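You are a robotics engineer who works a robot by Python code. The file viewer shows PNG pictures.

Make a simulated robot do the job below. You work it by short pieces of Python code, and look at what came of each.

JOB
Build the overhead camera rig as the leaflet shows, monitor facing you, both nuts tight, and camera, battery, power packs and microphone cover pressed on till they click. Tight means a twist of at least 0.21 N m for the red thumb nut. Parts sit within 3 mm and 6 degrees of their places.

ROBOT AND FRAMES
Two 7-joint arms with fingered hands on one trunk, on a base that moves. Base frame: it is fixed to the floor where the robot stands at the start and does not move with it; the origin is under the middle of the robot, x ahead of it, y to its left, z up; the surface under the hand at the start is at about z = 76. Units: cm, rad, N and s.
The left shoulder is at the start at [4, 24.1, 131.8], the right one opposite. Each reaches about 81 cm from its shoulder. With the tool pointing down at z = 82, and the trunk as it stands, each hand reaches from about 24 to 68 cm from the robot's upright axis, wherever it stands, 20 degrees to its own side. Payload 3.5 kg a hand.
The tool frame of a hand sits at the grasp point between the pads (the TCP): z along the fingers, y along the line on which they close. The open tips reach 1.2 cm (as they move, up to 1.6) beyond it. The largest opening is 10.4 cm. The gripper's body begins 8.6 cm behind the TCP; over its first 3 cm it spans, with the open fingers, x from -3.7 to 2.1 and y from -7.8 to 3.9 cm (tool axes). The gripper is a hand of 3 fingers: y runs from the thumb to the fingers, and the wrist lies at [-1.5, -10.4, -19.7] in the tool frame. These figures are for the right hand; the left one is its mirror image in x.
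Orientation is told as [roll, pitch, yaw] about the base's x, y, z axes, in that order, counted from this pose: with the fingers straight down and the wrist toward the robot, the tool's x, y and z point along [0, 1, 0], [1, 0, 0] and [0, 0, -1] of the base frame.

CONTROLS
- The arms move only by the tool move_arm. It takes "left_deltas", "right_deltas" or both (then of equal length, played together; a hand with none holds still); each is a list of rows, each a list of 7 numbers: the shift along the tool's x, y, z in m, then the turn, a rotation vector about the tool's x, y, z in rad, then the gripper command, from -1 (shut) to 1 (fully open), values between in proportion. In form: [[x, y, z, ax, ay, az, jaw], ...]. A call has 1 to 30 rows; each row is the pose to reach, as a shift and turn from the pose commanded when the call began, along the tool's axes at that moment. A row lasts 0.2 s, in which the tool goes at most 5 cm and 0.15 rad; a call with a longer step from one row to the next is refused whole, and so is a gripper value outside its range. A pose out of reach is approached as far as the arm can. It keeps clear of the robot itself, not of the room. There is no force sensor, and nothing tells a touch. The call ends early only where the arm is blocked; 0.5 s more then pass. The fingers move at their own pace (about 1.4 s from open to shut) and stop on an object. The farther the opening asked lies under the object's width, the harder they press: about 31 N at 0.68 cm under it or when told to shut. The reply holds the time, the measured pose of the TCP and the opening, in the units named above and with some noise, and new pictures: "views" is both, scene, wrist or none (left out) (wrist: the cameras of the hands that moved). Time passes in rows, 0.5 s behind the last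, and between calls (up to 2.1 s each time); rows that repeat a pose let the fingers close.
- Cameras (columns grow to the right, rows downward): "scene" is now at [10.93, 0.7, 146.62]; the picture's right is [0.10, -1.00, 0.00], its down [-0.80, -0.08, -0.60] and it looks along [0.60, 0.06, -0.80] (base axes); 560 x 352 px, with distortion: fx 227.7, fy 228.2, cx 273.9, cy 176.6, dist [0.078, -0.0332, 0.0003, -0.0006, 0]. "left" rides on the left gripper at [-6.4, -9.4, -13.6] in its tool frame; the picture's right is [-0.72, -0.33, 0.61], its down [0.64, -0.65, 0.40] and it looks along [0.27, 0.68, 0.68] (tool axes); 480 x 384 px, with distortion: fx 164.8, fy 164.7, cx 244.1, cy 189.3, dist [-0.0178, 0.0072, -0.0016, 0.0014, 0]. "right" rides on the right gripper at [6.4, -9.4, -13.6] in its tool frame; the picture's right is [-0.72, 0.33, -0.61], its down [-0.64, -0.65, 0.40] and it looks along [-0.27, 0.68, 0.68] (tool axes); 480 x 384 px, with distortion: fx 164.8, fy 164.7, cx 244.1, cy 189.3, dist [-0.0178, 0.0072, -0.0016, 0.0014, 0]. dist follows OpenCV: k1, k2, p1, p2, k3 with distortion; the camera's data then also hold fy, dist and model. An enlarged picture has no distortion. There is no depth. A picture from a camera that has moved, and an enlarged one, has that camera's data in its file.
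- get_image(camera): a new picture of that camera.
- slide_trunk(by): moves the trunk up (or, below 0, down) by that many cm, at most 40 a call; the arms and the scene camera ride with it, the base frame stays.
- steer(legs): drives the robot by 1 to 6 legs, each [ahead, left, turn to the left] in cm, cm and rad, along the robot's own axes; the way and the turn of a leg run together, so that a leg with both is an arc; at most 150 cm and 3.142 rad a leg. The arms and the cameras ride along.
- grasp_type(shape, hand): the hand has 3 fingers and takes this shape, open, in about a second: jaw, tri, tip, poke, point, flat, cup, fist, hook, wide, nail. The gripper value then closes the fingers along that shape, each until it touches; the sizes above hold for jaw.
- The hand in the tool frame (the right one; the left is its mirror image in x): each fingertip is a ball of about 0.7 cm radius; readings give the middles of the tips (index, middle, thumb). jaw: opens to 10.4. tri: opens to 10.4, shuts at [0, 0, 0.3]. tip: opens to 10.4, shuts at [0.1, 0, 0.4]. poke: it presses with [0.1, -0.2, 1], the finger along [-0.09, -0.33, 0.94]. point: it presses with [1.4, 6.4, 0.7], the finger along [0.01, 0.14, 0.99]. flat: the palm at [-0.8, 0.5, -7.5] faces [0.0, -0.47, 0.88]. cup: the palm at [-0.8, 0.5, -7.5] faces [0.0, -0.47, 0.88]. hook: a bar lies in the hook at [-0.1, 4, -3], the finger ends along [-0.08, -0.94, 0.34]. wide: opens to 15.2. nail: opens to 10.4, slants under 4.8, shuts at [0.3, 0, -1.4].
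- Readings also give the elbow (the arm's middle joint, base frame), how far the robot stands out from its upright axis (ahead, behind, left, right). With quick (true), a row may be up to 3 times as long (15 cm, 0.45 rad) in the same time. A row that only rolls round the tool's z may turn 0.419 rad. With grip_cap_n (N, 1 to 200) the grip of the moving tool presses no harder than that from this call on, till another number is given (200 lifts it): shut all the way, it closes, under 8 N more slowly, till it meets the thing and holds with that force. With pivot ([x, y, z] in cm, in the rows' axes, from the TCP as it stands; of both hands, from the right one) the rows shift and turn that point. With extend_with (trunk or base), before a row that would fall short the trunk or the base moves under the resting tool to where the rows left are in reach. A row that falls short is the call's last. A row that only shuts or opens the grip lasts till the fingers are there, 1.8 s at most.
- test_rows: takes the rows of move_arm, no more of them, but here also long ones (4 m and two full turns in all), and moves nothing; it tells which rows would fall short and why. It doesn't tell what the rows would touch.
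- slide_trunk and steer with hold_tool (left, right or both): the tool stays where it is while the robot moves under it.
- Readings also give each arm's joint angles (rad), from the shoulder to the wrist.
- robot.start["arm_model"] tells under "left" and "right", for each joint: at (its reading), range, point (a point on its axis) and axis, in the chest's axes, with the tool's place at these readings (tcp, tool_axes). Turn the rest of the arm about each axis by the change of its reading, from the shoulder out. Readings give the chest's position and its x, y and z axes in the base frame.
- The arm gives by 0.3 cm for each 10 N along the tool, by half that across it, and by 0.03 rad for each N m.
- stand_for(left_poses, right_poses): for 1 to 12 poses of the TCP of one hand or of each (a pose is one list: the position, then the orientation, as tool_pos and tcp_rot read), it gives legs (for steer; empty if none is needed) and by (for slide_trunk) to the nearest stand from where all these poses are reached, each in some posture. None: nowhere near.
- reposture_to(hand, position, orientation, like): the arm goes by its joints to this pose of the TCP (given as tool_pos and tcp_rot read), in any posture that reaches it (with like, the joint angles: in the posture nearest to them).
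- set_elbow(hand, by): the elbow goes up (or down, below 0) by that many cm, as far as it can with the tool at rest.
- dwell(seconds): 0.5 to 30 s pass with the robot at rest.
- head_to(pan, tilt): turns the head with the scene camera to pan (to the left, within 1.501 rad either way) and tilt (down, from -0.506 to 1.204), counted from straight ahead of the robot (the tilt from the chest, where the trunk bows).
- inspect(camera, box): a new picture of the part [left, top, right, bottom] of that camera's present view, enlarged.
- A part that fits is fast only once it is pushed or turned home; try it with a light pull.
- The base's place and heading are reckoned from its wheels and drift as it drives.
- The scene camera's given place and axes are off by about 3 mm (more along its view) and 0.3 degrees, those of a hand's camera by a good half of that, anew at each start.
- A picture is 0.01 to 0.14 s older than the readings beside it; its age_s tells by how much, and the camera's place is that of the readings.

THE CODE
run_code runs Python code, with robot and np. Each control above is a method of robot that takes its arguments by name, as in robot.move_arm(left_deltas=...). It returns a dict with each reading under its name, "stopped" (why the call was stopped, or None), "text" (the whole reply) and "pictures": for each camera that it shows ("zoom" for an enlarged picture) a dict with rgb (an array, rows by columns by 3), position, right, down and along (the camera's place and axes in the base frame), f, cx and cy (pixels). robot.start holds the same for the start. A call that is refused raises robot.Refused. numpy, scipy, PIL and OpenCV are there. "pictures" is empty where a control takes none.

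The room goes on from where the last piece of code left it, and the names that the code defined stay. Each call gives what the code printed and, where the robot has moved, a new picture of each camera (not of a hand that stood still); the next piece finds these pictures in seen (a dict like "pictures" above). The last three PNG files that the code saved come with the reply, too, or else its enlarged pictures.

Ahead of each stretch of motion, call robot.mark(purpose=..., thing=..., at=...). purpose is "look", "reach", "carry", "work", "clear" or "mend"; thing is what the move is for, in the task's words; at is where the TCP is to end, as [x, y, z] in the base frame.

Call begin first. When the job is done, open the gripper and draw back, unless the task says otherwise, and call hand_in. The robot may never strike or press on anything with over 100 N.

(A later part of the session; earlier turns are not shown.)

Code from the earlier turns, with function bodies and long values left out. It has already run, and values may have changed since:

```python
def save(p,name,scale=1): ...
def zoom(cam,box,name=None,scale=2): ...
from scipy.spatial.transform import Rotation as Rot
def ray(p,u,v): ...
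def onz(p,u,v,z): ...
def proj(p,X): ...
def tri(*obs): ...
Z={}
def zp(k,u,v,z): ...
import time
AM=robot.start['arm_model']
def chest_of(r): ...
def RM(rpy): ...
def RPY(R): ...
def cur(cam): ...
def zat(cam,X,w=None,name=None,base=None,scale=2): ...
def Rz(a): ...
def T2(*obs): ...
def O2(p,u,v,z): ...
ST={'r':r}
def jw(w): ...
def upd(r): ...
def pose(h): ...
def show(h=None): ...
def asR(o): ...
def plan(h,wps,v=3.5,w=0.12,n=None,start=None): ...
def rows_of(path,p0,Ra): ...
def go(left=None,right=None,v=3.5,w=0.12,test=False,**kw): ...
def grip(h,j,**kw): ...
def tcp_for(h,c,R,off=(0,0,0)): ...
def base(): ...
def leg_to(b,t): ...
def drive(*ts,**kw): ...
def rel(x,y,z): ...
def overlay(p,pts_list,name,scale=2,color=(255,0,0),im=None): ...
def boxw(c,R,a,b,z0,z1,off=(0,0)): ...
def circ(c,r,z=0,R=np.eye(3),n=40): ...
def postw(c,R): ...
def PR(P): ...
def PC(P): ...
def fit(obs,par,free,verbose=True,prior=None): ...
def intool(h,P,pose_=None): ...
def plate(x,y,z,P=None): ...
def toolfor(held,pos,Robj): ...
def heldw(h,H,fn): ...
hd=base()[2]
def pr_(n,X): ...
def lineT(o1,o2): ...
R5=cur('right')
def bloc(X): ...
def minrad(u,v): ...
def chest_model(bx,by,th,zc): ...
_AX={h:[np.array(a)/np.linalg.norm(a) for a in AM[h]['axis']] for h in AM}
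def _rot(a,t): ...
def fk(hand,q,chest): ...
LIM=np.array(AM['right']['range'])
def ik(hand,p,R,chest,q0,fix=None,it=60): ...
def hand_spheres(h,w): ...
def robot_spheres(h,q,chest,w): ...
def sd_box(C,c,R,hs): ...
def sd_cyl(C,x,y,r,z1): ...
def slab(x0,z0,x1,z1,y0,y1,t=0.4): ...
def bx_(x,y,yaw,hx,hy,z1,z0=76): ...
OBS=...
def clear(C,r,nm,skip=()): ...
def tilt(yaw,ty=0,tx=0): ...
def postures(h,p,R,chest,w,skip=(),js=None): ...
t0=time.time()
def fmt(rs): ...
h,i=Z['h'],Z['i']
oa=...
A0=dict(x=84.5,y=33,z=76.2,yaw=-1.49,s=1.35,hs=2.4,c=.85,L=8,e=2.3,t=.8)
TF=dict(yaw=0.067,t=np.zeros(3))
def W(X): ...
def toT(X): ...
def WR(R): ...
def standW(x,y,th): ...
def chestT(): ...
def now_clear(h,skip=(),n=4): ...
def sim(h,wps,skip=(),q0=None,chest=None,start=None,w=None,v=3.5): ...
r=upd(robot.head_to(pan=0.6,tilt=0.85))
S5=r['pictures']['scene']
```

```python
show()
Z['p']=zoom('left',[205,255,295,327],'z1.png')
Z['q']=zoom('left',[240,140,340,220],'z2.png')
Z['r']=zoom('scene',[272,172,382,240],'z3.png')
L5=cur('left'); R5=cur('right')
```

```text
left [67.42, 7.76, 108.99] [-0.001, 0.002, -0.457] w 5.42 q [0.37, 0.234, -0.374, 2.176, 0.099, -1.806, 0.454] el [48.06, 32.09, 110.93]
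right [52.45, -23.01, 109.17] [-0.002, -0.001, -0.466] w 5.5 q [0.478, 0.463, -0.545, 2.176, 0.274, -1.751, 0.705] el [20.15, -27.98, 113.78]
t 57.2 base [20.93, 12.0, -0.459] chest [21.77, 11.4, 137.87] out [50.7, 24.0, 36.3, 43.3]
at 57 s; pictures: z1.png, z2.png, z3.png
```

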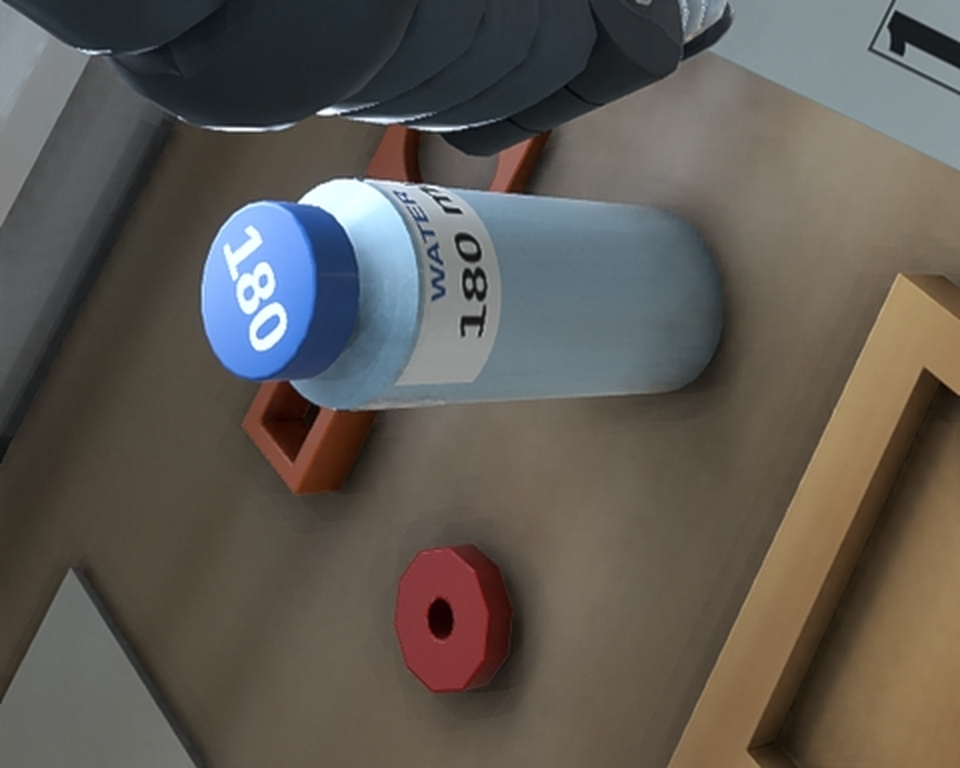

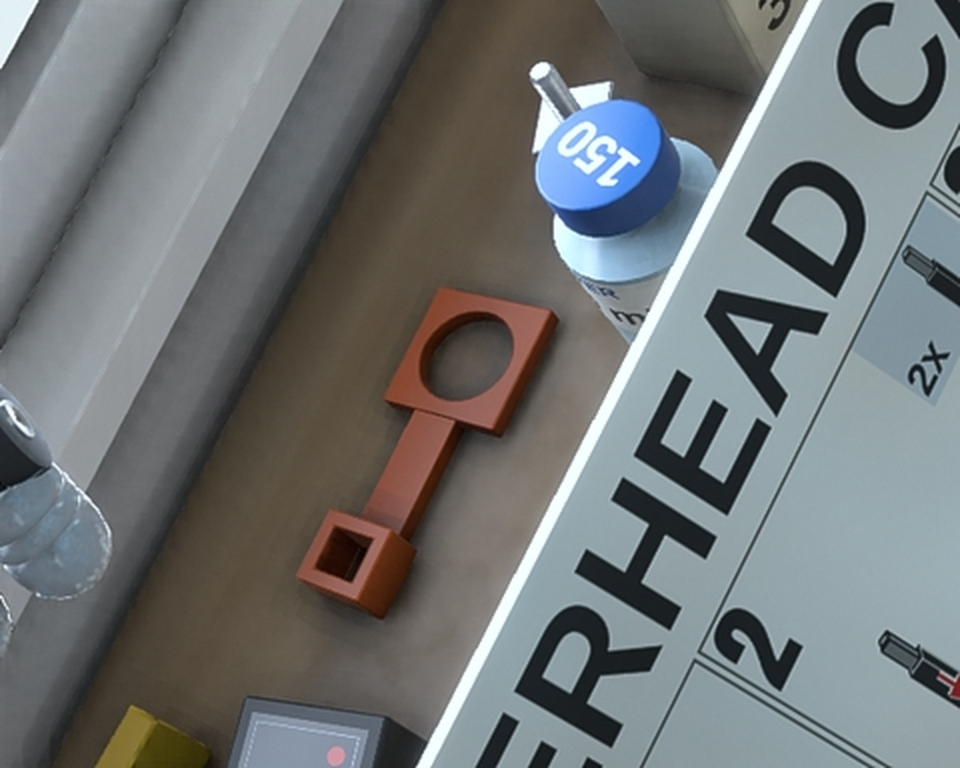

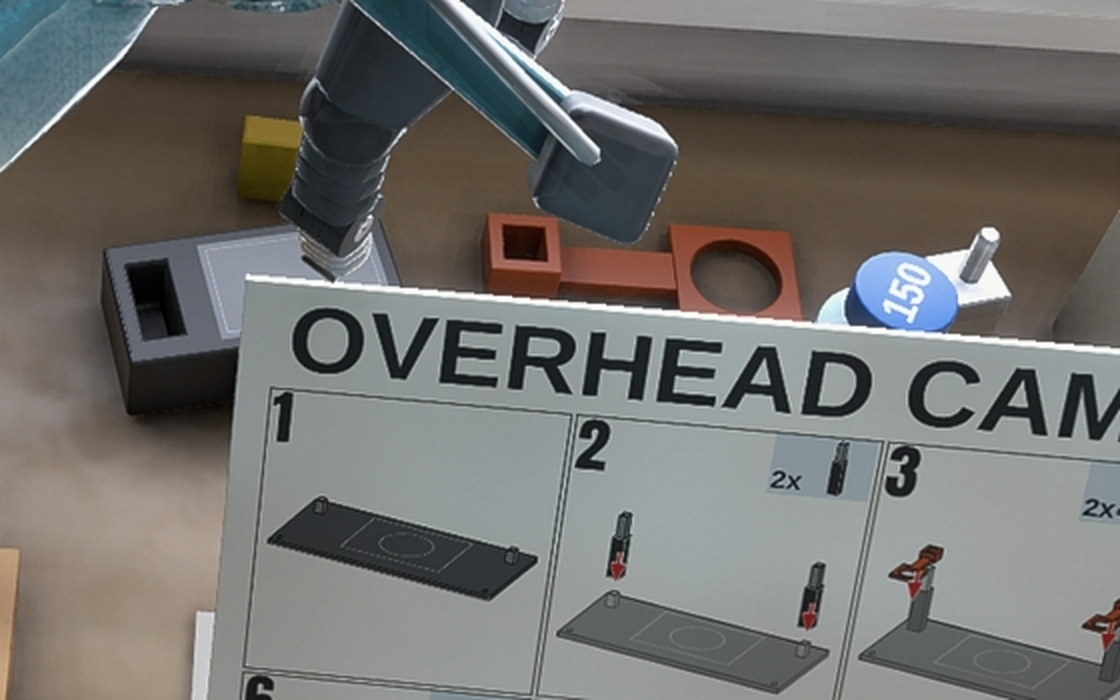

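```python
p_,q_,r_=Z['p'],Z['q'],Z['r']
o2=[(q_,'-s,s,hs',297,574),(q_,'s,s,hs',331,510),(q_,'s,-s,hs',390,529),(q_,'-s,-s,hs',357,599),(q_,'-s,-s,0',382,619),(q_,'s,-s,0',416,552),(q_,'L-e,e,t',385,402),(q_,'L+e,e,t',440,288),(q_,'L+e,-e,t',553,310),(q_,'L-e,-e,t',493,430),(q_,'L-e,-e,0',499,437),(q_,'L+e,-e,0',558,320),(q_,'c,c,hs',334,527),(q_,'c,-c,hs',372,540),(q_,'-c,-c,hs',351,583),(q_,'-c,c,hs',314,568)]
A2=fit(o2,dict(A0,x=88,y=1.5),['x','y','yaw','s','hs','c','L','e','t'])
A2s=fit([(r_,'-s,s,hs',488,213),(r_,'s,s,hs',556,217),(r_,'s,-s,hs',559,268),(r_,'-s,-s,hs',491,264),(r_,'-s,-s,0',486,293),(r_,'L-e,e,t',669,224),(r_,'L+e,e,t',789,232)],A2,['x','y','yaw'])
A1=fit([(p_,'-s,s,hs',242,426),(p_,'-s,-s,hs',294,492),(p_,'-s,-s,0',337,491),(p_,'-c,-c,hs',293,463),(p_,'-c,c,hs',260,423)],dict(A2,x=84,y=33),['x','y'])
print('T arm2',toT(PC(A2)),'arm1',toT(PC(A1)))
print('leaf TL',toT(tri((L5,272,249),(r_,247/2,278/2))[0]),'TR',toT(tri((L5,391,11),(S5,1163/2.5,534/2.5),(R5,250,159))[0]),'BL',toT(onz(L5,407,322,76.5)))
print('b150',toT(T2((q_,599,155),(r_,905,293))[0]),'up2 tip',toT(T2((q_,541,71),(r_,989,234))[0]))
print('b180 base',toT(O2(p_,665,300,76.2)),'cap',toT(O2(p_,260,290,92)),'nut1',toT(O2(p_,441,618,77.4)),'udon stand corner',toT(O2(p_,73,568,76.5)))
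print('udon TR',toT(tri((L5,132,314),(S5,531/2.5,342/2.5))[0]),'udon BR',toT(onz(S5,537/2.5,515/2.5,76.5)))
print('front edge',toT(onz(S5,760/2.5,826/2.5,76.1)),toT(onz(R5,100,309,76.1)),'base',toT([*base()[:2],0]))
print('cam top',[toT(O2(r_,u,v,80)).round(1) for u,v in((104,249),(134,364),(385,218))],'batt',toT(O2(r_,246,116,80)))
```

```text
{'x': 88.534, 'y': -0.092, 'z': 76.2, 'yaw': -1.506, 's': 1.313, 'hs': 1.925, 'c': 0.821, 'L': 8.475, 'e': 2.356, 't': 0.573} sd {'x': 0.023, 'y': 0.01, 'yaw': 0.003, 's': 0.01, 'hs': 0.037, 'c': 0.012, 'L': 0.017, 'e': 0.01, 't': 0.038} 
 res cm [[0.0, 0.07], [-0.03, -0.0], [0.0, 0.05], [-0.03, 0.01], [0.02, -0.02], [-0.02, -0.02], [-0.04, -0.05], [-0.0, 0.03], [-0.03, 0.04], [0.02, 0.01], [0.05, 0.01], [0.02, -0.03], [0.03, -0.03], [0.01, -0.02], [0.0, -0.04], [0.0, -0.01]]
{'x': 88.733, 'y': 0.245, 'z': 76.2, 'yaw': -1.518, 's': 1.313, 'hs': 1.925, 'c': 0.821, 'L': 8.475, 'e': 2.356, 't': 0.573} sd {'x': 0.016, 'y': 0.011, 'yaw': 0.003} 
 res cm [[0.07, -0.07], [0.0, -0.04], [0.04, 0.05], [0.06, 0.02], [-0.03, -0.01], [-0.02, 0.02], [-0.11, 0.04]]
{'x': 85.023, 'y': 32.604, 'z': 76.2, 'yaw': -1.506, 's': 1.313, 'hs': 1.925, 'c': 0.821, 'L': 8.475, 'e': 2.356, 't': 0.573} sd {'x': 0.015, 'y': 0.014} 
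 res cm [[-0.0, 0.02], [0.01, 0.03], [0.03, -0.07], [-0.02, 0.02], [-0.02, -0.01]]
T arm2 [88.329 -6.019 76.2  ] arm1 [87.015 26.839 76.2  ]
leaf TL [71.038  6.173 97.72 ] TR [ 67.22  -35.683 102.422] BL [52.997  6.553 76.5  ]
b150 [ 77.042 -14.813  91.728] up2 tip [ 83.884 -20.411  86.231]
b180 base [79.155 17.693 76.2  ] cap [79.506 17.909 92.   ] nut1 [80.417 27.536 77.4  ] udon stand corner [92.873 36.33  76.5  ]
udon TR [ 94.852  37.134 100.405] udon BR [81.103 37.539 76.5  ]
front edge [42.894  2.452 76.1  ] [ 42.059 -17.513  76.1  ] base [21.686 10.572  0.   ]
cam top [array([85.4, 10.9, 80. ]), array([80.3,  9.5, 80. ]), array([87.8,  0. , 80. ])] batt [92.516  5.509 80.   ]
at 57 s; pictures: none, as the robot has not moved
```

```python
TF['t']=TF['t']+Rz(TF['yaw'])@np.array([0.3,-1.3,0])
OBS.update(udon=slab(79.5,76.5,94,102,38.3,80),b180=('cyl',79,19,2.1,92.2),b150=('cyl',78.5,-13.6,2.1,90.5),up2=bx_(84.6,-19.3,0.3,1.2,1.2,85.5),nut1=('cyl',80.1,28.8,1.6,77.5))
ARM=dict(s=1.33,hs=2.0,c=0.84,L=8.48,e=2.35,t=0.6)
def armw(c,R):
    R=Rz(R) if np.ndim(R)==0 else R; A=ARM
    return boxw(c,R,A['s'],A['s'],0,A['hs'])+boxw(c,R,A['c'],A['c'],A['hs'],A['hs'])+boxw(c,R,A['e'],A['e'],0,A['t'],(A['L'],0))+circ(np.array(c)+R@[A['L'],0,0],1.72,A['t'],R)
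Rg=tilt(A1['yaw']+np.pi/2,-0.2)
g1=tcp_for('left',PC(A1)+[0,0,1.15],Rg,(-0.12,0,0.35)); print(g1)
wps=[(g1+[-4,-4,25],Rg,jw(4.8)),(g1+[0,0,13],Rg)]
q=sim('left',wps)
b=base(); bT=toT([b[0],b[1],0]); ch=chest_model(bT[0],bT[1],b[2]-TF['yaw'],132)
sim('left',[(g1,Rg,jw(4.8))],q0=q,chest=ch,start=(g1+[0,0,7],Rg),w=4.8)
go(left=wps,test=True)
```

```text
[85.026 32.556 77.717]
sim left end q [ 0.2   0.42  0.24  1.33  0.39 -0.94  0.27] [(5.3, 'leaflet', 'hand', [70.0, 8.0, 109.0]), (5.7, 'sill', 'hand', [87.0, 28.0, 91.0]), (6.1, 'udon', 'hand', [87.0, 28.0, 91.0]), (6.6, 'b180', 'hand', [86.0, 28.0, 94.0])]
sim left end q [ 0.25  0.39  0.2   1.06  0.43 -0.69  0.18] [(1.0, 'nut1', 'hand', [87.0, 28.0, 78.0]), (1.8, 'b180', 'cam', [87.0, 28.0, 78.0]), (3.2, 'sill', 'hand', [87.0, 28.0, 84.0]), (4.3, 'udon', 'hand', [87.0, 28.0, 78.0])]
14 rows: every row is in reach
left fingertips at the last pose, as now bent (base frame): [[88.4, 32.0, 90.5], [88.4, 33.7, 90.2], [81.5, 32.2, 90.5]]
at 57 s; pictures: scene
```

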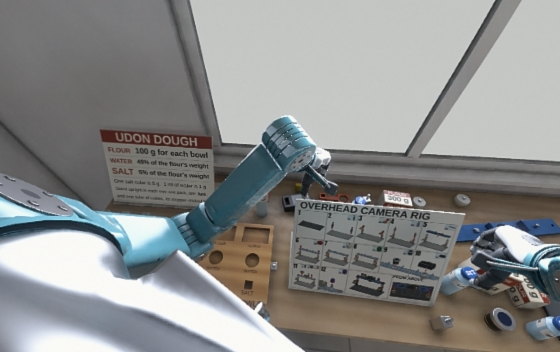

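```python
Rg=tilt(A1['yaw']+np.pi/2,-0.24)
g1=tcp_for('left',PC(A1)+[0,0,1.2],Rg,(-0.12,0,0.35))
go(left=[(g1+[-4,-4,25],Rg,jw(4.8)),(g1+[0,0,12.5],Rg)]); now_clear('left')
r=upd(robot.slide_trunk(by=-6)); show(); now_clear('left'); now_clear('right')
la=zat('left',PC(A1)+[0,-2,1],w=110); overlay(la,armw(PC(A1),A1['yaw']),'z1.png'); save(la,'z2.png',2)
```

```text
left at [84.82, 32.47, 90.37] [-0.24, 0.003, 0.063] w 4.79 err [-0.2 -0.1  0.1]
left clear [(5.5, 'sill', 'hand'), (6.0, 'udon', 'hand'), (6.7, 'b180', 'hand'), (8.8, 'wall', 'hand')] q [0.199, 0.407, 0.262, 1.312, 0.436, -0.92, 0.232]
left [84.84, 32.51, 84.52] [-0.238, 0.003, 0.063] w 4.79 q [0.178, 0.447, 0.225, 1.349, 0.464, -0.909, 0.284] el [46.38, 41.43, 105.51]
right [52.55, -23.0, 103.23] [-0.002, -0.003, -0.464] w 5.5 q [0.414, 0.344, -0.431, 2.21, 0.176, -1.799, 0.564] el [21.2, -25.04, 105.84]
t 61.9 base [20.93, 12.0, -0.459] chest [22.59, 11.11, 131.99] out [53.7, 24.0, 52.5, 39.9]
left clear [(3.4, 'sill', 'hand'), (4.9, 'udon', 'hand'), (6.1, 'nut1', 'hand'), (6.7, 'b180', 'cam')] q [0.178, 0.447, 0.225, 1.349, 0.464, -0.909, 0.284]
right clear [(10.8, 'leaflet', 'hand'), (12.3, 'support', 'hand'), (17.3, 'b135', 'hand'), (22.6, 'fl400', 'hand')] q [0.414, 0.344, -0.431, 2.21, 0.176, -1.799, 0.564]
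at 62 s; pictures: scene, right, left, z1.png, z2.png
```

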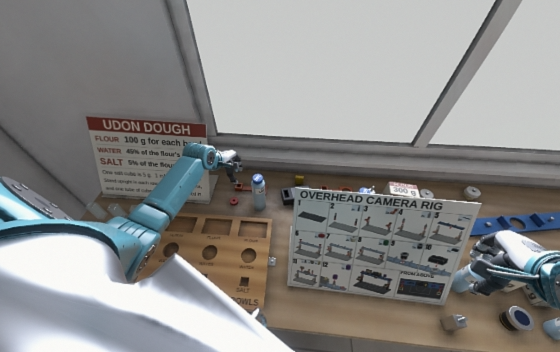

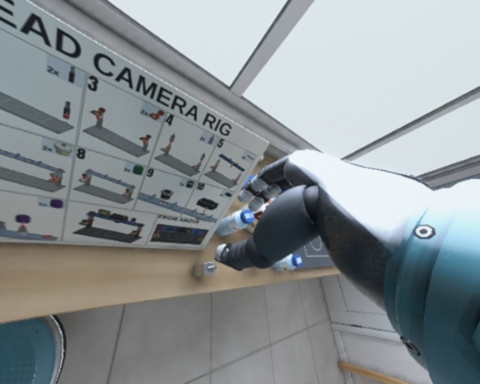

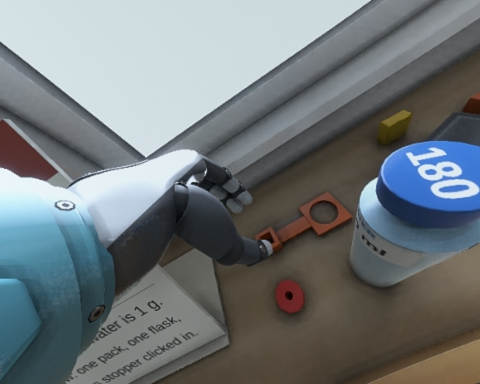

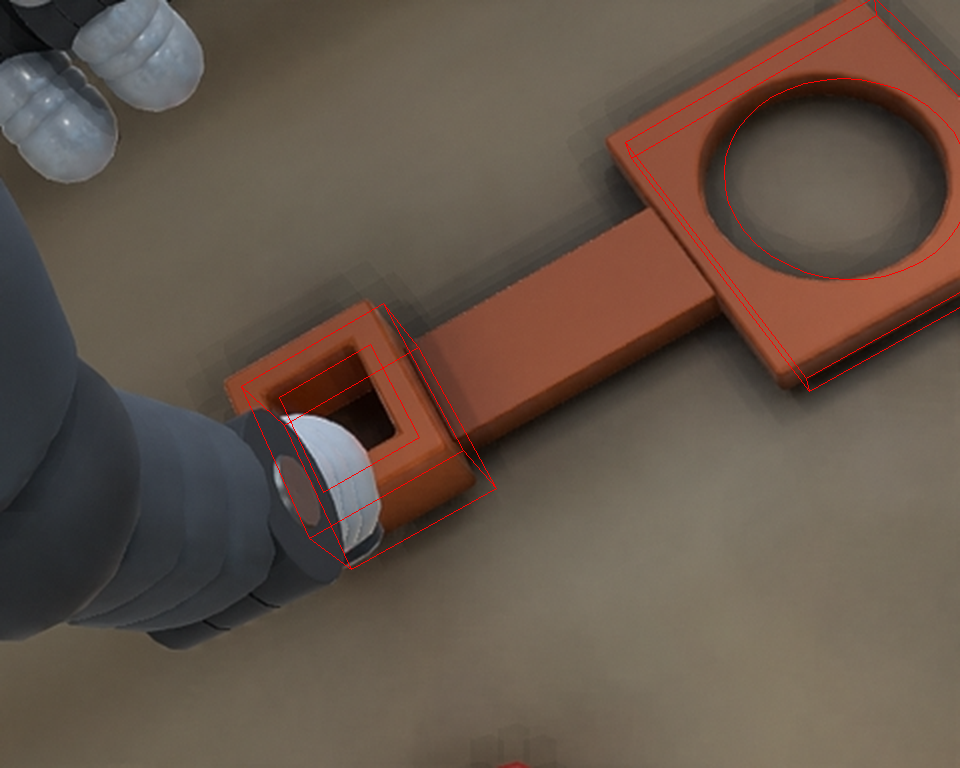

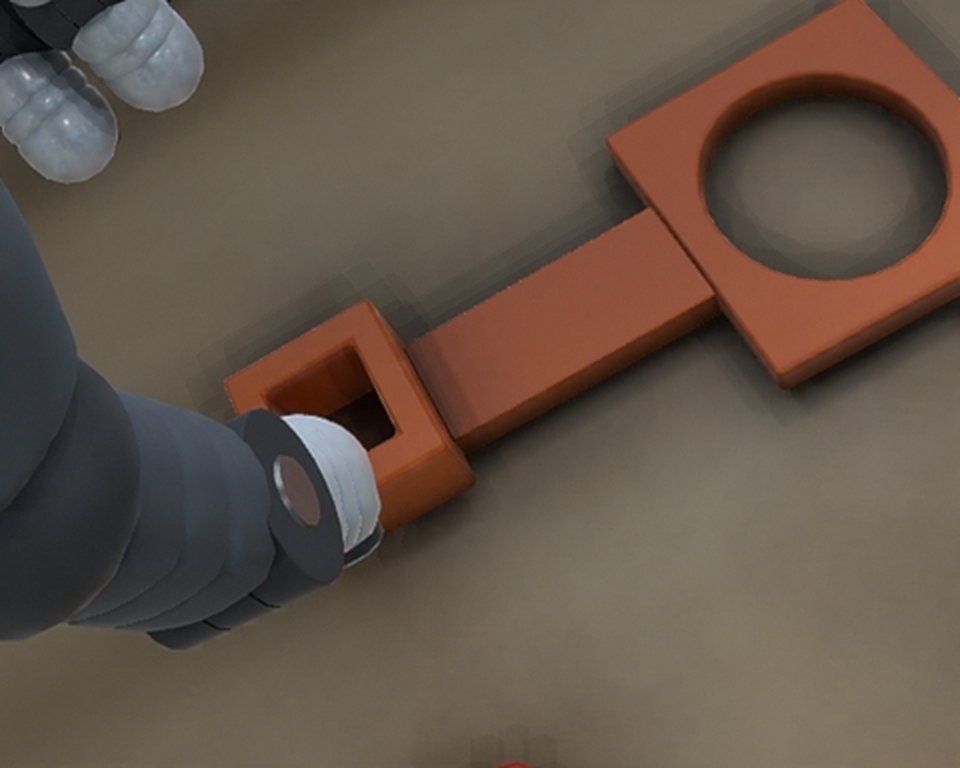

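```python
o=[(la,'-s,s,hs',223,383),(la,'s,s,hs',368,298),(la,'s,-s,hs',446,446),(la,'s,-s,0',477,483),(la,'c,c,hs',355,342),(la,'c,-c,hs',400,433),(la,'-c,c,hs',262,396),(la,'L-e,e,t',606,141),(la,'L-e,-e,t',781,376),(la,'L-e,-e,0',789,392)]+[(la,['circ','L,0,t','R'],u,v) for u,v in((697,170),(825,72),(836,281),(740,250),(740,100),(930,120))]
A1=fit(o,dict(A1,R=1.7),['x','y','yaw','s','hs','c','L','e','t','R'])
L6=cur('left'); cap=tri((L6,437,179),(p_,260/2,290/2)); print(cap,toT(cap[0]))
g1=tcp_for('left',PC(A1)+[0,0,1.2],Rg,(-0.12,0,0.35)); camc=g1+Rg@np.array([-6.6,-10,-14.2]); print(camc,np.linalg.norm((camc-cap[0])[:2]))
```

```text
{'x': 85.231, 'y': 32.855, 'z': 76.2, 'yaw': -1.511, 's': 1.359, 'hs': 1.934, 'c': 0.842, 'L': 8.486, 'e': 2.372, 't': 0.638, 'R': 1.798} sd {'x': 0.032, 'y': 0.019, 'yaw': 0.004, 's': 0.015, 'hs': 0.077, 'c': 0.014, 'L': 0.035, 'e': 0.02, 't': 0.084, 'R': 0.015} 
 res cm [[0.02, -0.01], [-0.02, 0.02], [0.0, 0.02], [0.03, 0.02], [-0.03, -0.0], [0.01, 0.02], [0.02, -0.04], [-0.01, -0.02], [0.02, 0.0], [-0.04, -0.02], [0.03, 0.0], [0.02, 0.0], [-0.01, 0.0], [-0.02, 0.0], [-0.02, 0.0], [-0.0, 0.0]]
(array([78.266, 23.312, 91.785]), [0.01, 0.01]) [79.351 19.32  91.785]
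[75.451 29.144 93.13 ] 6.47622566810026
at 62 s; pictures: none, as the robot has not moved
```

```python
ARM.update(s=1.35,hs=2.0,c=0.84,L=8.49,e=2.37,t=0.6,R=1.8)
go(left=[(g1+[0,0,3],Rg),(g1,Rg,jw(4.6))],v=2)
grip('left',-1,grip_cap_n=14)
la=zat('left',PC(A1)+[0,-2,1],w=130); overlay(la,armw(PC(A1),A1['yaw']),'z1.png'); HL=intool('left',A1)
```

```text
left at [85.34, 32.74, 77.6] [-0.239, -0.004, 0.071] w 4.67 err [ 0.11 -0.08 -0.17]
left grip 2.3 [85.32, 32.74, 77.59] [-0.239, -0.004, 0.071] [[-0.63, 1.58, 0.43], [1.09, 1.56, 0.37], [0.0, -2.26, 0.25]]
left in tool: origin [ 0.45 -0.09  1.32] rot vs upright [-0.007  0.239 -1.582]
at 65 s; pictures: scene, left, z1.png
```

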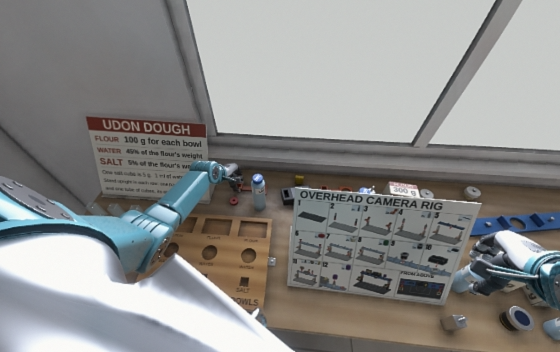

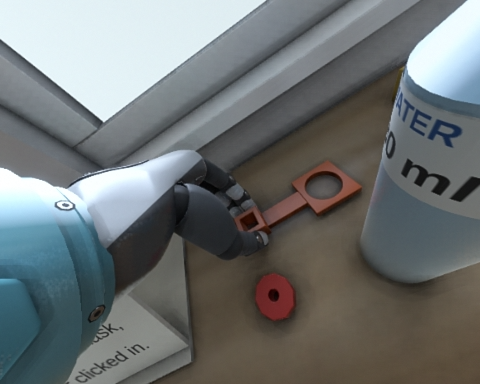

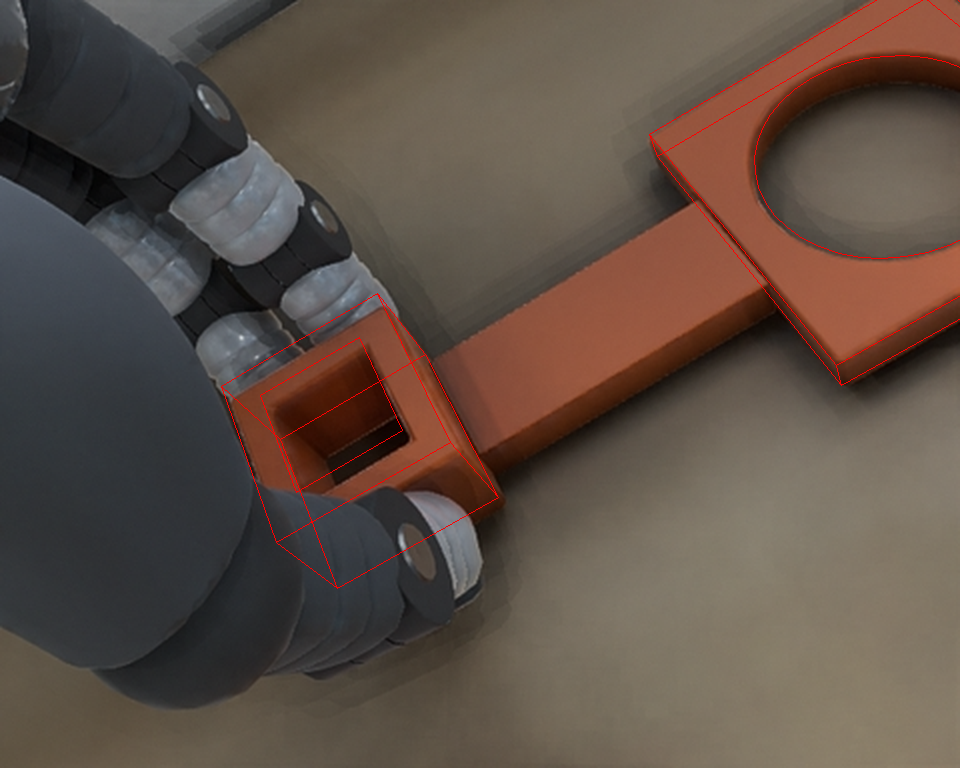

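```python
hd=base()[2]
p0,Rl=pose('left')
wl=[(p0+[0,0,6],None),(p0+[-2,0.5,19],None),(rel(46,22,104),tilt(hd,-0.24))]
def relT(X,st): return Rz(-st[2])@(np.array(X,float)-[st[0],st[1],0])
st2=(21.7,11,0.92)
xr=relT([82,-2,110],st2); print(xr)
wr=[(rel(44,-35,108),hd-0.4),(rel(*xr),hd-0.92)]
sim('left',wl,skip=('nut1',)); q=sim('right',wr)
for th in np.linspace(-0.5,0.92,8):
    ch=chest_model(21.7,11,th,132); C,r_,nm=robot_spheres('right',q,ch,5); print(round(th,2),clear(C,r_,nm)[:2])
print(fk('right',q,ch)[2].round(1))
g2=tcp_for('right',PC(A2)+[0,0,1.2],A2['yaw']+np.pi/2,(-0.12,0,0.35))
sim('right',[(g2+[-1,0,20],A2['yaw']+np.pi/2),(g2,None)],q0=q,chest=ch,start=(W([82,-2,110]),WR(0)),w=4.8)
for j3 in(-0.8,-1.1,-1.4):
    q1=ik('right',np.array([82,-2,110.]),tilt(0),ch,q,fix=(2,j3)); print(q1.round(2),fk('right',q1,ch)[2][3].round(1))
    sim('right',[(g2+[-1,0,20],A2['yaw']+np.pi/2),(g2,None)],q0=q1,chest=ch,start=(W([82,-2,110]),WR(0)),w=4.8)
```

```text
[ 26.188 -55.85  110.   ]
sim left end q [ 0.34  0.43 -0.13  2.13  0.53 -1.61  0.49] [(2.6, 'b180', 'cam', [87.0, 28.0, 78.0]), (3.0, 'leaflet', 'hand', [72.0, 8.0, 104.0]), (3.5, 'sill', 'hand', [87.0, 28.0, 78.0]), (3.8, 'udon', 'hand', [87.0, 28.0, 78.0])]
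sim right end q [-0.13  0.6   0.94  2.32  0.46 -1.96  0.45] [(11.1, 'leaflet', 'hand', [50.0, -26.0, 103.0]), (12.6, 'support', 'hand', [50.0, -26.0, 103.0]), (16.6, 'b135', 'hand', [50.0, -28.0, 104.0]), (21.2, 'fl400', 'hand', [48.0, -32.0, 105.0])]
-0.5 [(36.4, 'b90', 'hand'), (43.1, 'fl200', 'hand')]
-0.3 [(28.1, 'b90', 'hand'), (32.7, 'fl400', 'hand')]
-0.09 [(24.1, 'b135', 'hand'), (24.2, 'fl400', 'hand')]
0.11 [(15.3, 'leaflet', 'hand'), (20.0, 'b135', 'hand')]
0.31 [(6.3, 'leaflet', 'hand'), (17.9, 'support', 'hand')]
0.51 [(6.3, 'leaflet', 'hand'), (17.8, 'support', 'elbow')]
0.72 [(9.2, 'leaflet', 'hand'), (13.4, 'support', 'elbow')]
0.92 [(6.3, 'leaflet', 'elbow'), (11.0, 'support', 'elbow')]
[[ 37.8   3.5 131.9]
 [ 43.1  -0.6 131.9]
 [ 46.4  -4.7 124.5]
 [ 56.6 -14.  108.4]
 [ 63.1 -11.2 114.5]
 [ 71.4  -3.7 129.8]
 [ 74.7  -3.7 125.4]]
sim right end q [-0.12  0.32  0.71  1.34  0.22 -0.8   0.23] [(-4.6, 'leaflet', 'fore', [88.0, -5.0, 78.0]), (1.9, 'sill', 'hand', [88.0, -5.0, 81.0]), (2.4, 'cam', 'hand', [88.0, -5.0, 78.0]), (2.8, 'b150', 'hand', [88.0, -5.0, 78.0])]
Traceback (most recent call last):
  File "code54", line 16, in <module>
    q1=ik('right',np.array([82,-2,110.]),tilt(0),ch,q,fix=(2,j3)); print(q1.round(2),fk('right',q1,ch)[2][3].round(1))
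                                                                         ^^^^^^^^
AttributeError: 'NoneType' object has no attribute 'round'
at 65 s; pictures: none, as the robot has not moved
```

```python
def family(h,p,R,ch,q,skip=(),w=5,step=0.15,n=40):
    """self-motion family through q"""
    q=ik(h,np.array(p,float),R,ch,q,it=150)
    if q is None: return []
    out={0:q}
    for sg in(1,-1):
        qq=q.copy(); prev=None
        for k in range(1,n):
            t,Rt,pts,axs=fk(h,qq,ch); J=np.r_[np.cross(axs,t-pts).T,20*axs.T]; nv=np.linalg.svd(J)[2][-1]
            nv=nv*np.sign(nv@prev) if prev is not None else nv*sg*np.sign(nv[2]); prev=nv
            qn=qq+step*nv
            if (qn<LIM[:,0]+.02).any() or (qn>LIM[:,1]-.02).any(): break
            qq=ik(h,np.array(p,float),R,ch,qn)
            if qq is None: break
            out[sg*k]=qq
    return [out[k] for k in sorted(out)]
def famprint(h,p,R,ch,q,skip=(),every=4,w=5):
    F=family(h,p,R,ch,q)
    for qq in F[::every]: print('   q',qq.round(2),'elbow',fk(h,qq,ch)[2][3].round(0),clear(*robot_spheres(h,qq,ch,w),skip)[:2])
    return F
for st in((21.7,11,0.92),(21.7,2,0.92),(21.7,0,0.75)):
    ch=chest_model(*st,132); print(st)
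    for p in([86,-4,108],[88,-4.7,78]):
        print(' ',p); famprint('right',p,tilt(0),ch,[0.5,1,-1,1.3,0,-.6,1.8],skip=('sill','cam','b150'))
```

```text
, 'window', 'hand'), (14.9, 'leaflet', 'hand')]
   q [-0.    2.37 -0.96  2.13  0.48 -0.37  2.32] elbow [ 63. -12. 152.] [(9.3, 'window', 'hand'), (14.9, 'leaflet', 'hand')]
   q [-0.17  2.46 -0.95  2.13  0.13 -0.32  2.76] elbow [ 64.  -8. 153.] [(9.3, 'window', 'hand'), (14.9, 'leaflet', 'hand')]
  [88, -4.7, 78]
   q [ 1.15  1.24 -2.47  1.35 -0.09 -0.53  2.78] elbow [ 71. -10. 125.] [(3.6, 'pack2', 'hand'), (4.3, 'leaflet', 'fore')]
   q [ 0.85  1.31 -2.02  1.35 -0.02 -0.52  2.53] elbow [ 70. -13. 124.] [(3.6, 'pack2', 'hand'), (4.0, 'leaflet', 'fore')]
   q [ 0.5   1.33 -1.57  1.35  0.03 -0.52  2.34] elbow [ 68. -14. 123.] [(3.6, 'pack2', 'hand'), (3.7, 'leaflet', 'fore')]
   q [ 0.16  1.31 -1.12  1.35  0.08 -0.53  2.16] elbow [ 67. -16. 122.] [(3.1, 'leaflet', 'fore'), (3.6, 'pack2', 'hand')]
   q [-0.15  1.24 -0.68  1.35  0.15 -0.54  1.92] elbow [ 65. -18. 120.] [(2.2, 'leaflet', 'fore'), (3.6, 'pack2', 'hand')]
   q [-0.35  1.09 -0.27  1.35  0.22 -0.58  1.57] elbow [ 62. -19. 117.] [(0.5, 'leaflet', 'fore'), (3.6, 'pack2', 'hand')]
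   q [-0.39  0.86  0.07  1.35  0.28 -0.64  1.15] elbow [ 58. -19. 113.] [(-2.6, 'leaflet', 'fore'), (3.6, 'pack2', 'hand')]
   q [-0.31  0.6   0.37  1.35  0.28 -0.72  0.72] elbow [ 54. -16. 108.] [(-4.7, 'leaflet', 'fore'), (3.6, 'pack2', 'hand')]
   q [-0.15  0.36  0.67  1.35  0.24 -0.8   0.29] elbow [ 51. -11. 104.] [(-4.5, 'leaflet', 'fore'), (3.5, 'support', 'fore')]
   q [ 0.06  0.17  0.99  1.35  0.15 -0.86 -0.11] elbow [ 50.  -4. 103.] [(-4.7, 'leaflet', 'fore'), (2.3, 'support', 'fore')]
   q [ 0.32  0.06  1.33  1.35  0.05 -0.89 -0.5 ] elbow [ 52.   3. 103.] [(-4.3, 'leaflet', 'fore'), (2.8, 'support', 'fore')]
   q [ 0.59  0.04  1.69  1.35 -0.06 -0.89 -0.88] elbow [ 56.   9. 106.] [(-3.7, 'leaflet', 'fore'), (3.6, 'pack2', 'hand')]
   q [ 0.86  0.12  2.04  1.35 -0.16 -0.85 -1.27] elbow [ 60.  12. 110.] [(-2.9, 'leaflet', 'fore'), (3.6, 'pack2', 'hand')]
   q [ 1.09  0.29  2.36  1.35 -0.24 -0.79 -1.67] elbow [ 66.  12. 116.] [(1.3, 'leaflet', 'fore'), (3.6, 'pack2', 'hand')]
(21.7, 2, 0.92)
  [86, -4, 108]
   q [ 2.8   2.1  -2.52  2.14  0.64 -1.65  1.02] elbow [ 63. -28. 118.] [(9.3, 'window', 'hand'), (10.3, 'leaflet', 'elbow')]
   q [ 2.39  1.9  -2.31  2.14  0.77 -1.47  1.23] elbow [ 64. -31. 125.] [(9.4, 'window', 'hand'), (14.9, 'leaflet', 'hand')]
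   q [ 1.93  1.82 -1.97  2.14  0.82 -1.35  1.35] elbow [ 64. -31. 129.] [(9.4, 'window', 'hand'), (14.9, 'leaflet', 'hand')]
   q [ 1.48  1.8  -1.6   2.14  0.86 -1.26  1.43] elbow [ 65. -31. 132.] [(9.4, 'window', 'hand'), (14.9, 'leaflet', 'hand')]
   q [ 1.03  1.81 -1.23  2.14  0.88 -1.18  1.5 ] elbow [ 65. -30. 135.] [(9.3, 'window', 'hand'), (14.9, 'leaflet', 'hand')]
   q [ 0.57  1.88 -0.88  2.14  0.91 -1.06  1.61] elbow [ 65. -29. 139.] [(9.4, 'window', 'hand'), (14.9, 'leaflet', 'hand')]
   q [ 0.15  2.06 -0.64  2.14  0.92 -0.85  1.8 ] elbow [ 66. -25. 145.] [(9.3, 'window', 'hand'), (14.9, 'leaflet', 'hand')]
   q [-0.16  2.32 -0.58  2.14  0.83 -0.59  2.13] elbow [ 65. -18. 150.] [(9.3, 'window', 'hand'), (14.9, 'leaflet', 'hand')]
   q [-0.35  2.53 -0.62  2.14  0.58 -0.41  2.55] elbow [ 65. -12. 153.] [(9.3, 'window', 'hand'), (14.9, 'leaflet', 'hand')]
  [88, -4.7, 78]
   q [ 1.27  1.06 -2.52  1.37  0.2  -0.61  2.61] elbow [ 72. -14. 124.] [(3.6, 'pack2', 'hand'), (4.6, 'leaflet', 'fore')]
   q [ 1.01  1.17 -2.07  1.37  0.23 -0.65  2.33] elbow [ 71. -17. 123.] [(3.6, 'pack2', 'hand'), (4.3, 'leaflet', 'fore')]
   q [ 0.69  1.2  -1.61  1.37  0.24 -0.68  2.12] elbow [ 69. -20. 121.] [(3.6, 'pack2', 'hand'), (3.8, 'leaflet', 'fore')]
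   q [ 0.36  1.18 -1.15  1.37  0.24 -0.71  1.92] elbow [ 68. -22. 119.] [(2.9, 'leaflet', 'fore'), (3.6, 'pack2', 'hand')]
   q [ 0.08  1.09 -0.69  1.37  0.23 -0.75  1.69] elbow [ 65. -23. 116.] [(1.4, 'leaflet', 'fore'), (3.6, 'pack2', 'hand')]
   q [-0.1   0.9  -0.27  1.37  0.19 -0.8   1.37] elbow [ 61. -24. 112.] [(-1.5, 'leaflet', 'fore'), (3.6, 'pack2', 'hand')]
   q [-0.13  0.64  0.1   1.37  0.12 -0.85  0.99] elbow [ 57. -22. 108.] [(-3.7, 'leaflet', 'fore'), (3.6, 'pack2', 'hand')]
   q [-0.05  0.37  0.43  1.37  0.03 -0.87  0.59] elbow [ 52. -17. 104.] [(-4.3, 'leaflet', 'fore'), (3.5, 'support', 'fore')]
   q [ 0.12  0.13  0.76  1.37 -0.06 -0.87  0.19] elbow [ 50. -10. 102.] [(-4.8, 'leaflet', 'fore'), (2.2, 'support', 'fore')]
   q [ 0.34 -0.03  1.11  1.37 -0.15 -0.83 -0.2 ] elbow [ 50.  -3. 103.] [(-4.6, 'leaflet', 'fore'), (2.7, 'support', 'fore')]
   q [ 0.59 -0.1   1.48  1.37 -0.21 -0.78 -0.59] elbow [ 52.   3. 106.] [(-4.8, 'leaflet', 'fore'), (3.6, 'pack2', 'hand')]
   q [ 0.85 -0.08  1.84  1.37 -0.24 -0.72 -0.98] elbow [ 56.   7. 110.] [(-4.2, 'leaflet', 'fore'), (3.6, 'pack2', 'hand')]
   q [ 1.08  0.03  2.18  1.37 -0.24 -0.65 -1.4 ] elbow [ 61.   8. 115.] [(-0.9, 'leaflet', 'fore'), (3.6, 'pack2', 'hand')]
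   q [ 1.26  0.2   2.48  1.37 -0.18 -0.6  -1.85] elbow [ 65.   7. 119.] [(2.1, 'leaflet', 'fore'), (3.6, 'pack2', 'hand')]
(21.7, 0, 0.75)
  [86, -4, 108]
   q [ 2.27  1.36 -2.44  2.    0.92 -1.21  1.55] elbow [ 66. -31. 135.] [(9.4, 'window', 'hand'), (14.9, 'leaflet', 'hand')]
   q [ 1.88  1.41 -2.    2.    0.88 -1.29  1.49] elbow [ 66. -31. 133.] [(9.4, 'window', 'hand'), (14.9, 'leaflet', 'hand')]
   q [ 1.48  1.43 -1.56  2.    0.85 -1.34  1.44] elbow [ 66. -32. 131.] [(9.4, 'window', 'hand'), (14.9, 'leaflet', 'hand')]
   q [ 1.08  1.41 -1.12  2.    0.83 -1.39  1.4 ] elbow [ 66. -32. 129.] [(9.4, 'window', 'hand'), (14.9, 'leaflet', 'hand')]
   q [ 0.7   1.35 -0.67  2.    0.78 -1.46  1.33] elbow [ 66. -32. 127.] [(9.4, 'window', 'hand'), (14.9, 'leaflet', 'hand')]
   q [ 0.41  1.18 -0.26  2.    0.67 -1.6   1.17] elbow [ 65. -30. 121.] [(9.4, 'window', 'hand'), (12.9, 'leaflet', 'elbow')]
   q [ 0.34  0.86  0.03  2.    0.44 -1.78  0.88] elbow [ 63. -26. 114.] [(6.4, 'leaflet', 'elbow'), (9.4, 'window', 'hand')]
   q [ 0.4   0.54  0.23  2.    0.15 -1.88  0.54] elbow [ 60. -19. 109.] [(3.7, 'leaflet', 'elbow'), (9.4, 'window', 'hand')]
   q [ 0.51  0.24  0.42  2.   -0.15 -1.88  0.18] elbow [ 58. -11. 107.] [(4.2, 'leaflet', 'elbow'), (9.4, 'support', 'elbow')]
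   q [ 0.67 -0.04  0.64  2.   -0.44 -1.78 -0.16] elbow [ 55.  -2. 109.] [(6.5, 'leaflet', 'elbow'), (9.4, 'window', 'hand')]
   q [ 0.9  -0.27  0.91  2.   -0.67 -1.59 -0.45] elbow [ 54.   5. 113.] [(9.4, 'window', 'hand'), (10.6, 'leaflet', 'elbow')]
  [88, -4.7, 78]
   q [ 1.32  0.79 -2.52  1.21  0.42 -0.58  2.42] elbow [ 70. -16. 123.] [(3.6, 'pack2', 'hand'), (4.1, 'leaflet', 'fore')]
   q [ 1.11  0.91 -2.08  1.21  0.41 -0.66  2.1 ] elbow [ 69. -20. 121.] [(3.5, 'leaflet', 'fore'), (3.6, 'pack2', 'hand')]
   q [ 0.84  0.95 -1.61  1.21  0.37 -0.72  1.85] elbow [ 67. -22. 118.] [(2.5, 'leaflet', 'fore'), (3.6, 'pack2', 'hand')]
   q [ 0.57  0.92 -1.15  1.21  0.3  -0.78  1.6 ] elbow [ 64. -24. 115.] [(0.7, 'leaflet', 'fore'), (3.6, 'pack2', 'hand')]
   q [ 0.35  0.81 -0.69  1.21  0.22 -0.83  1.34] elbow [ 61. -24. 111.] [(-2.1, 'leaflet', 'fore'), (3.6, 'pack2', 'hand')]
   q [ 0.21  0.61 -0.26  1.21  0.09 -0.87  1.02] elbow [ 57. -23. 108.] [(-4.0, 'leaflet', 'fore'), (3.6, 'pack2', 'hand')]
   q [ 0.2   0.36  0.13  1.21 -0.05 -0.88  0.67] elbow [ 53. -18. 105.] [(-4.1, 'leaflet', 'fore'), (3.6, 'pack2', 'hand')]
   q [ 0.28  0.12  0.51  1.21 -0.19 -0.84  0.31] elbow [ 51. -12. 103.] [(-4.7, 'leaflet', 'fore'), (2.8, 'support', 'fore')]
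   q [ 0.44 -0.07  0.89  1.21 -0.31 -0.78 -0.05] elbow [ 50.  -6. 105.] [(-4.2, 'leaflet', 'fore'), (3.5, 'support', 'fore')]
   q [ 0.65 -0.18  1.28  1.21 -0.4  -0.69 -0.42] elbow [ 52.  -1. 107.] [(-4.1, 'leaflet', 'fore'), (3.6, 'pack2', 'hand')]
   q [ 0.88 -0.21  1.67  1.21 -0.42 -0.59 -0.79] elbow [ 55.   2. 111.] [(-4.1, 'leaflet', 'fore'), (3.6, 'pack2', 'hand')]
   q [ 1.09 -0.15  2.04  1.21 -0.39 -0.49 -1.2 ] elbow [ 58.   4. 115.] [(-1.4, 'leaflet', 'fore'), (3.6, 'pack2', 'hand')]
   q [ 1.25 -0.03  2.35  1.21 -0.27 -0.43 -1.65] elbow [ 62.   3. 119.] [(0.8, 'leaflet', 'fore'), (3.6, 'pack2', 'hand')]
at 65 s; pictures: none, as the robot has not moved
```

```python
HELD={'left':None,'right':None}
_hs=hand_spheres
def hand_spheres(h,w):
    s=_hs(h,w)
    return s if HELD[h] is None else np.r_[s[:-3],HELD[h],s[-3:]]
def set_held(h,H,sph): HELD[h]=None if H is None else np.array([[*(H[0]+H[1]@np.array(s[:3],float)),s[3]] for s in sph])
ARMS=[(0,0,1,1.8),(3,0,.3,.9),(5,0,.3,.9)]+[(8.5+a,b,.3,1.2) for a in(-1.5,1.5) for b in(-1.5,1.5)]
set_held('left',HL,ARMS)
wl=[(p0+[0,0,6],None),(p0+[-1.5,0.5,19],None),(W([66,29,103]),None)]
wr=[(rel(45,-30,108),hd-0.3),(rel(36,-48,110),hd-0.7)]
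sim('left',wl,skip=('nut1',)); sim('right',wr)
robot.mark(purpose='carry',thing='first lamp arm',at=W([66,29,103]).tolist())
go(left=wl,right=wr); show()
robot.mark(purpose='reach',thing='second lamp arm',at=g2.tolist())
r=upd(robot.set_elbow(hand='right',by=22)); show('right')
q=np.array(r['right_joint angles'])
for th in np.linspace(-0.5,0.92,8):
    ch=chest_model(21.7,11,th,132); print(round(th,2),clear(*robot_spheres('right',q,ch,5))[:1],clear(*robot_spheres('left',np.array(r['left_joint angles']),ch,3))[:1])
```

```text
no ik at [ 67.2  29.  103. ] [-0.23  0.45  0.53  2.42  0.54 -1.58  0.58]
sim left end q [-0.23  0.45  0.53  2.42  0.54 -1.58  0.58] [(2.4, 'b180', 'hand', [86.0, 29.0, 95.0]), (2.6, 'b180', 'cam', [87.0, 28.0, 78.0]), (3.5, 'sill', 'hand', [87.0, 28.0, 78.0]), (3.8, 'udon', 'hand', [87.0, 28.0, 78.0])]
sim right end q [ 0.13  0.66  0.49  2.28  0.4  -1.97  0.55] [(11.1, 'leaflet', 'hand', [50.0, -26.0, 104.0]), (12.6, 'support', 'hand', [50.0, -26.0, 104.0]), (17.0, 'b135', 'hand', [50.0, -28.0, 105.0]), (21.7, 'fl400', 'hand', [50.0, -28.0, 105.0])]
left at [66.2, 32.52, 102.92] [-0.239, -0.005, 0.073] w 2.2 err [ 1.9   0.44 -0.08]
right at [32.56, -46.82, 110.11] [0.001, 0.001, -1.14] w 5.5 err [0.62 0.16 0.11]
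left [66.2, 32.52, 102.92] [-0.239, -0.005, 0.073] w 2.2 q [-0.307, 0.414, 0.571, 2.517, 0.548, -1.595, 0.592] el [34.37, 47.15, 105.56]
right [32.56, -46.82, 110.11] [0.001, 0.001, -1.14] w 5.5 q [0.052, 0.801, 0.449, 2.276, 0.532, -1.892, 0.709] el [6.23, -33.15, 111.69]
t 68.0 base [20.94, 12.0, -0.459] chest [22.53, 11.12, 131.93] out [41.8, 24.0, 45.0, 53.8]
right [32.49, -46.78, 109.96] [0.001, -0.001, -1.141] w 5.5 q [-0.965, 1.389, 0.991, 2.269, 0.862, -1.396, 1.272] el [-1.2, -37.35, 129.31]
t 70.1 base [20.93, 12.0, -0.459] chest [22.52, 11.12, 132.13] out [41.8, 24.0, 44.9, 60.9]
-0.5 [(28.1, 'b90', 'hand')] [(10.9, 'b180', 'hand')]
-0.3 [(23.3, 'b135', 'hand')] [(15.6, 'b180', 'hand')]
-0.09 [(14.3, 'leaflet', 'hand')] [(23.9, 'b180', 'hand')]
0.11 [(6.1, 'leaflet', 'hand')] [(31.4, 'udon', 'hand')]
0.31 [(6.1, 'leaflet', 'hand')] [(38.1, 'udon', 'hand')]
0.51 [(8.3, 'leaflet', 'hand')] [(45.6, 'udon', 'hand')]
0.72 [(10.9, 'leaflet', 'hand')] [(53.9, 'udon', 'hand')]
0.92 [(12.2, 'leaflet', 'hand')] [(62.1, 'leaflet', 'hand')]
at 70 s; pictures: scene, right, left
```

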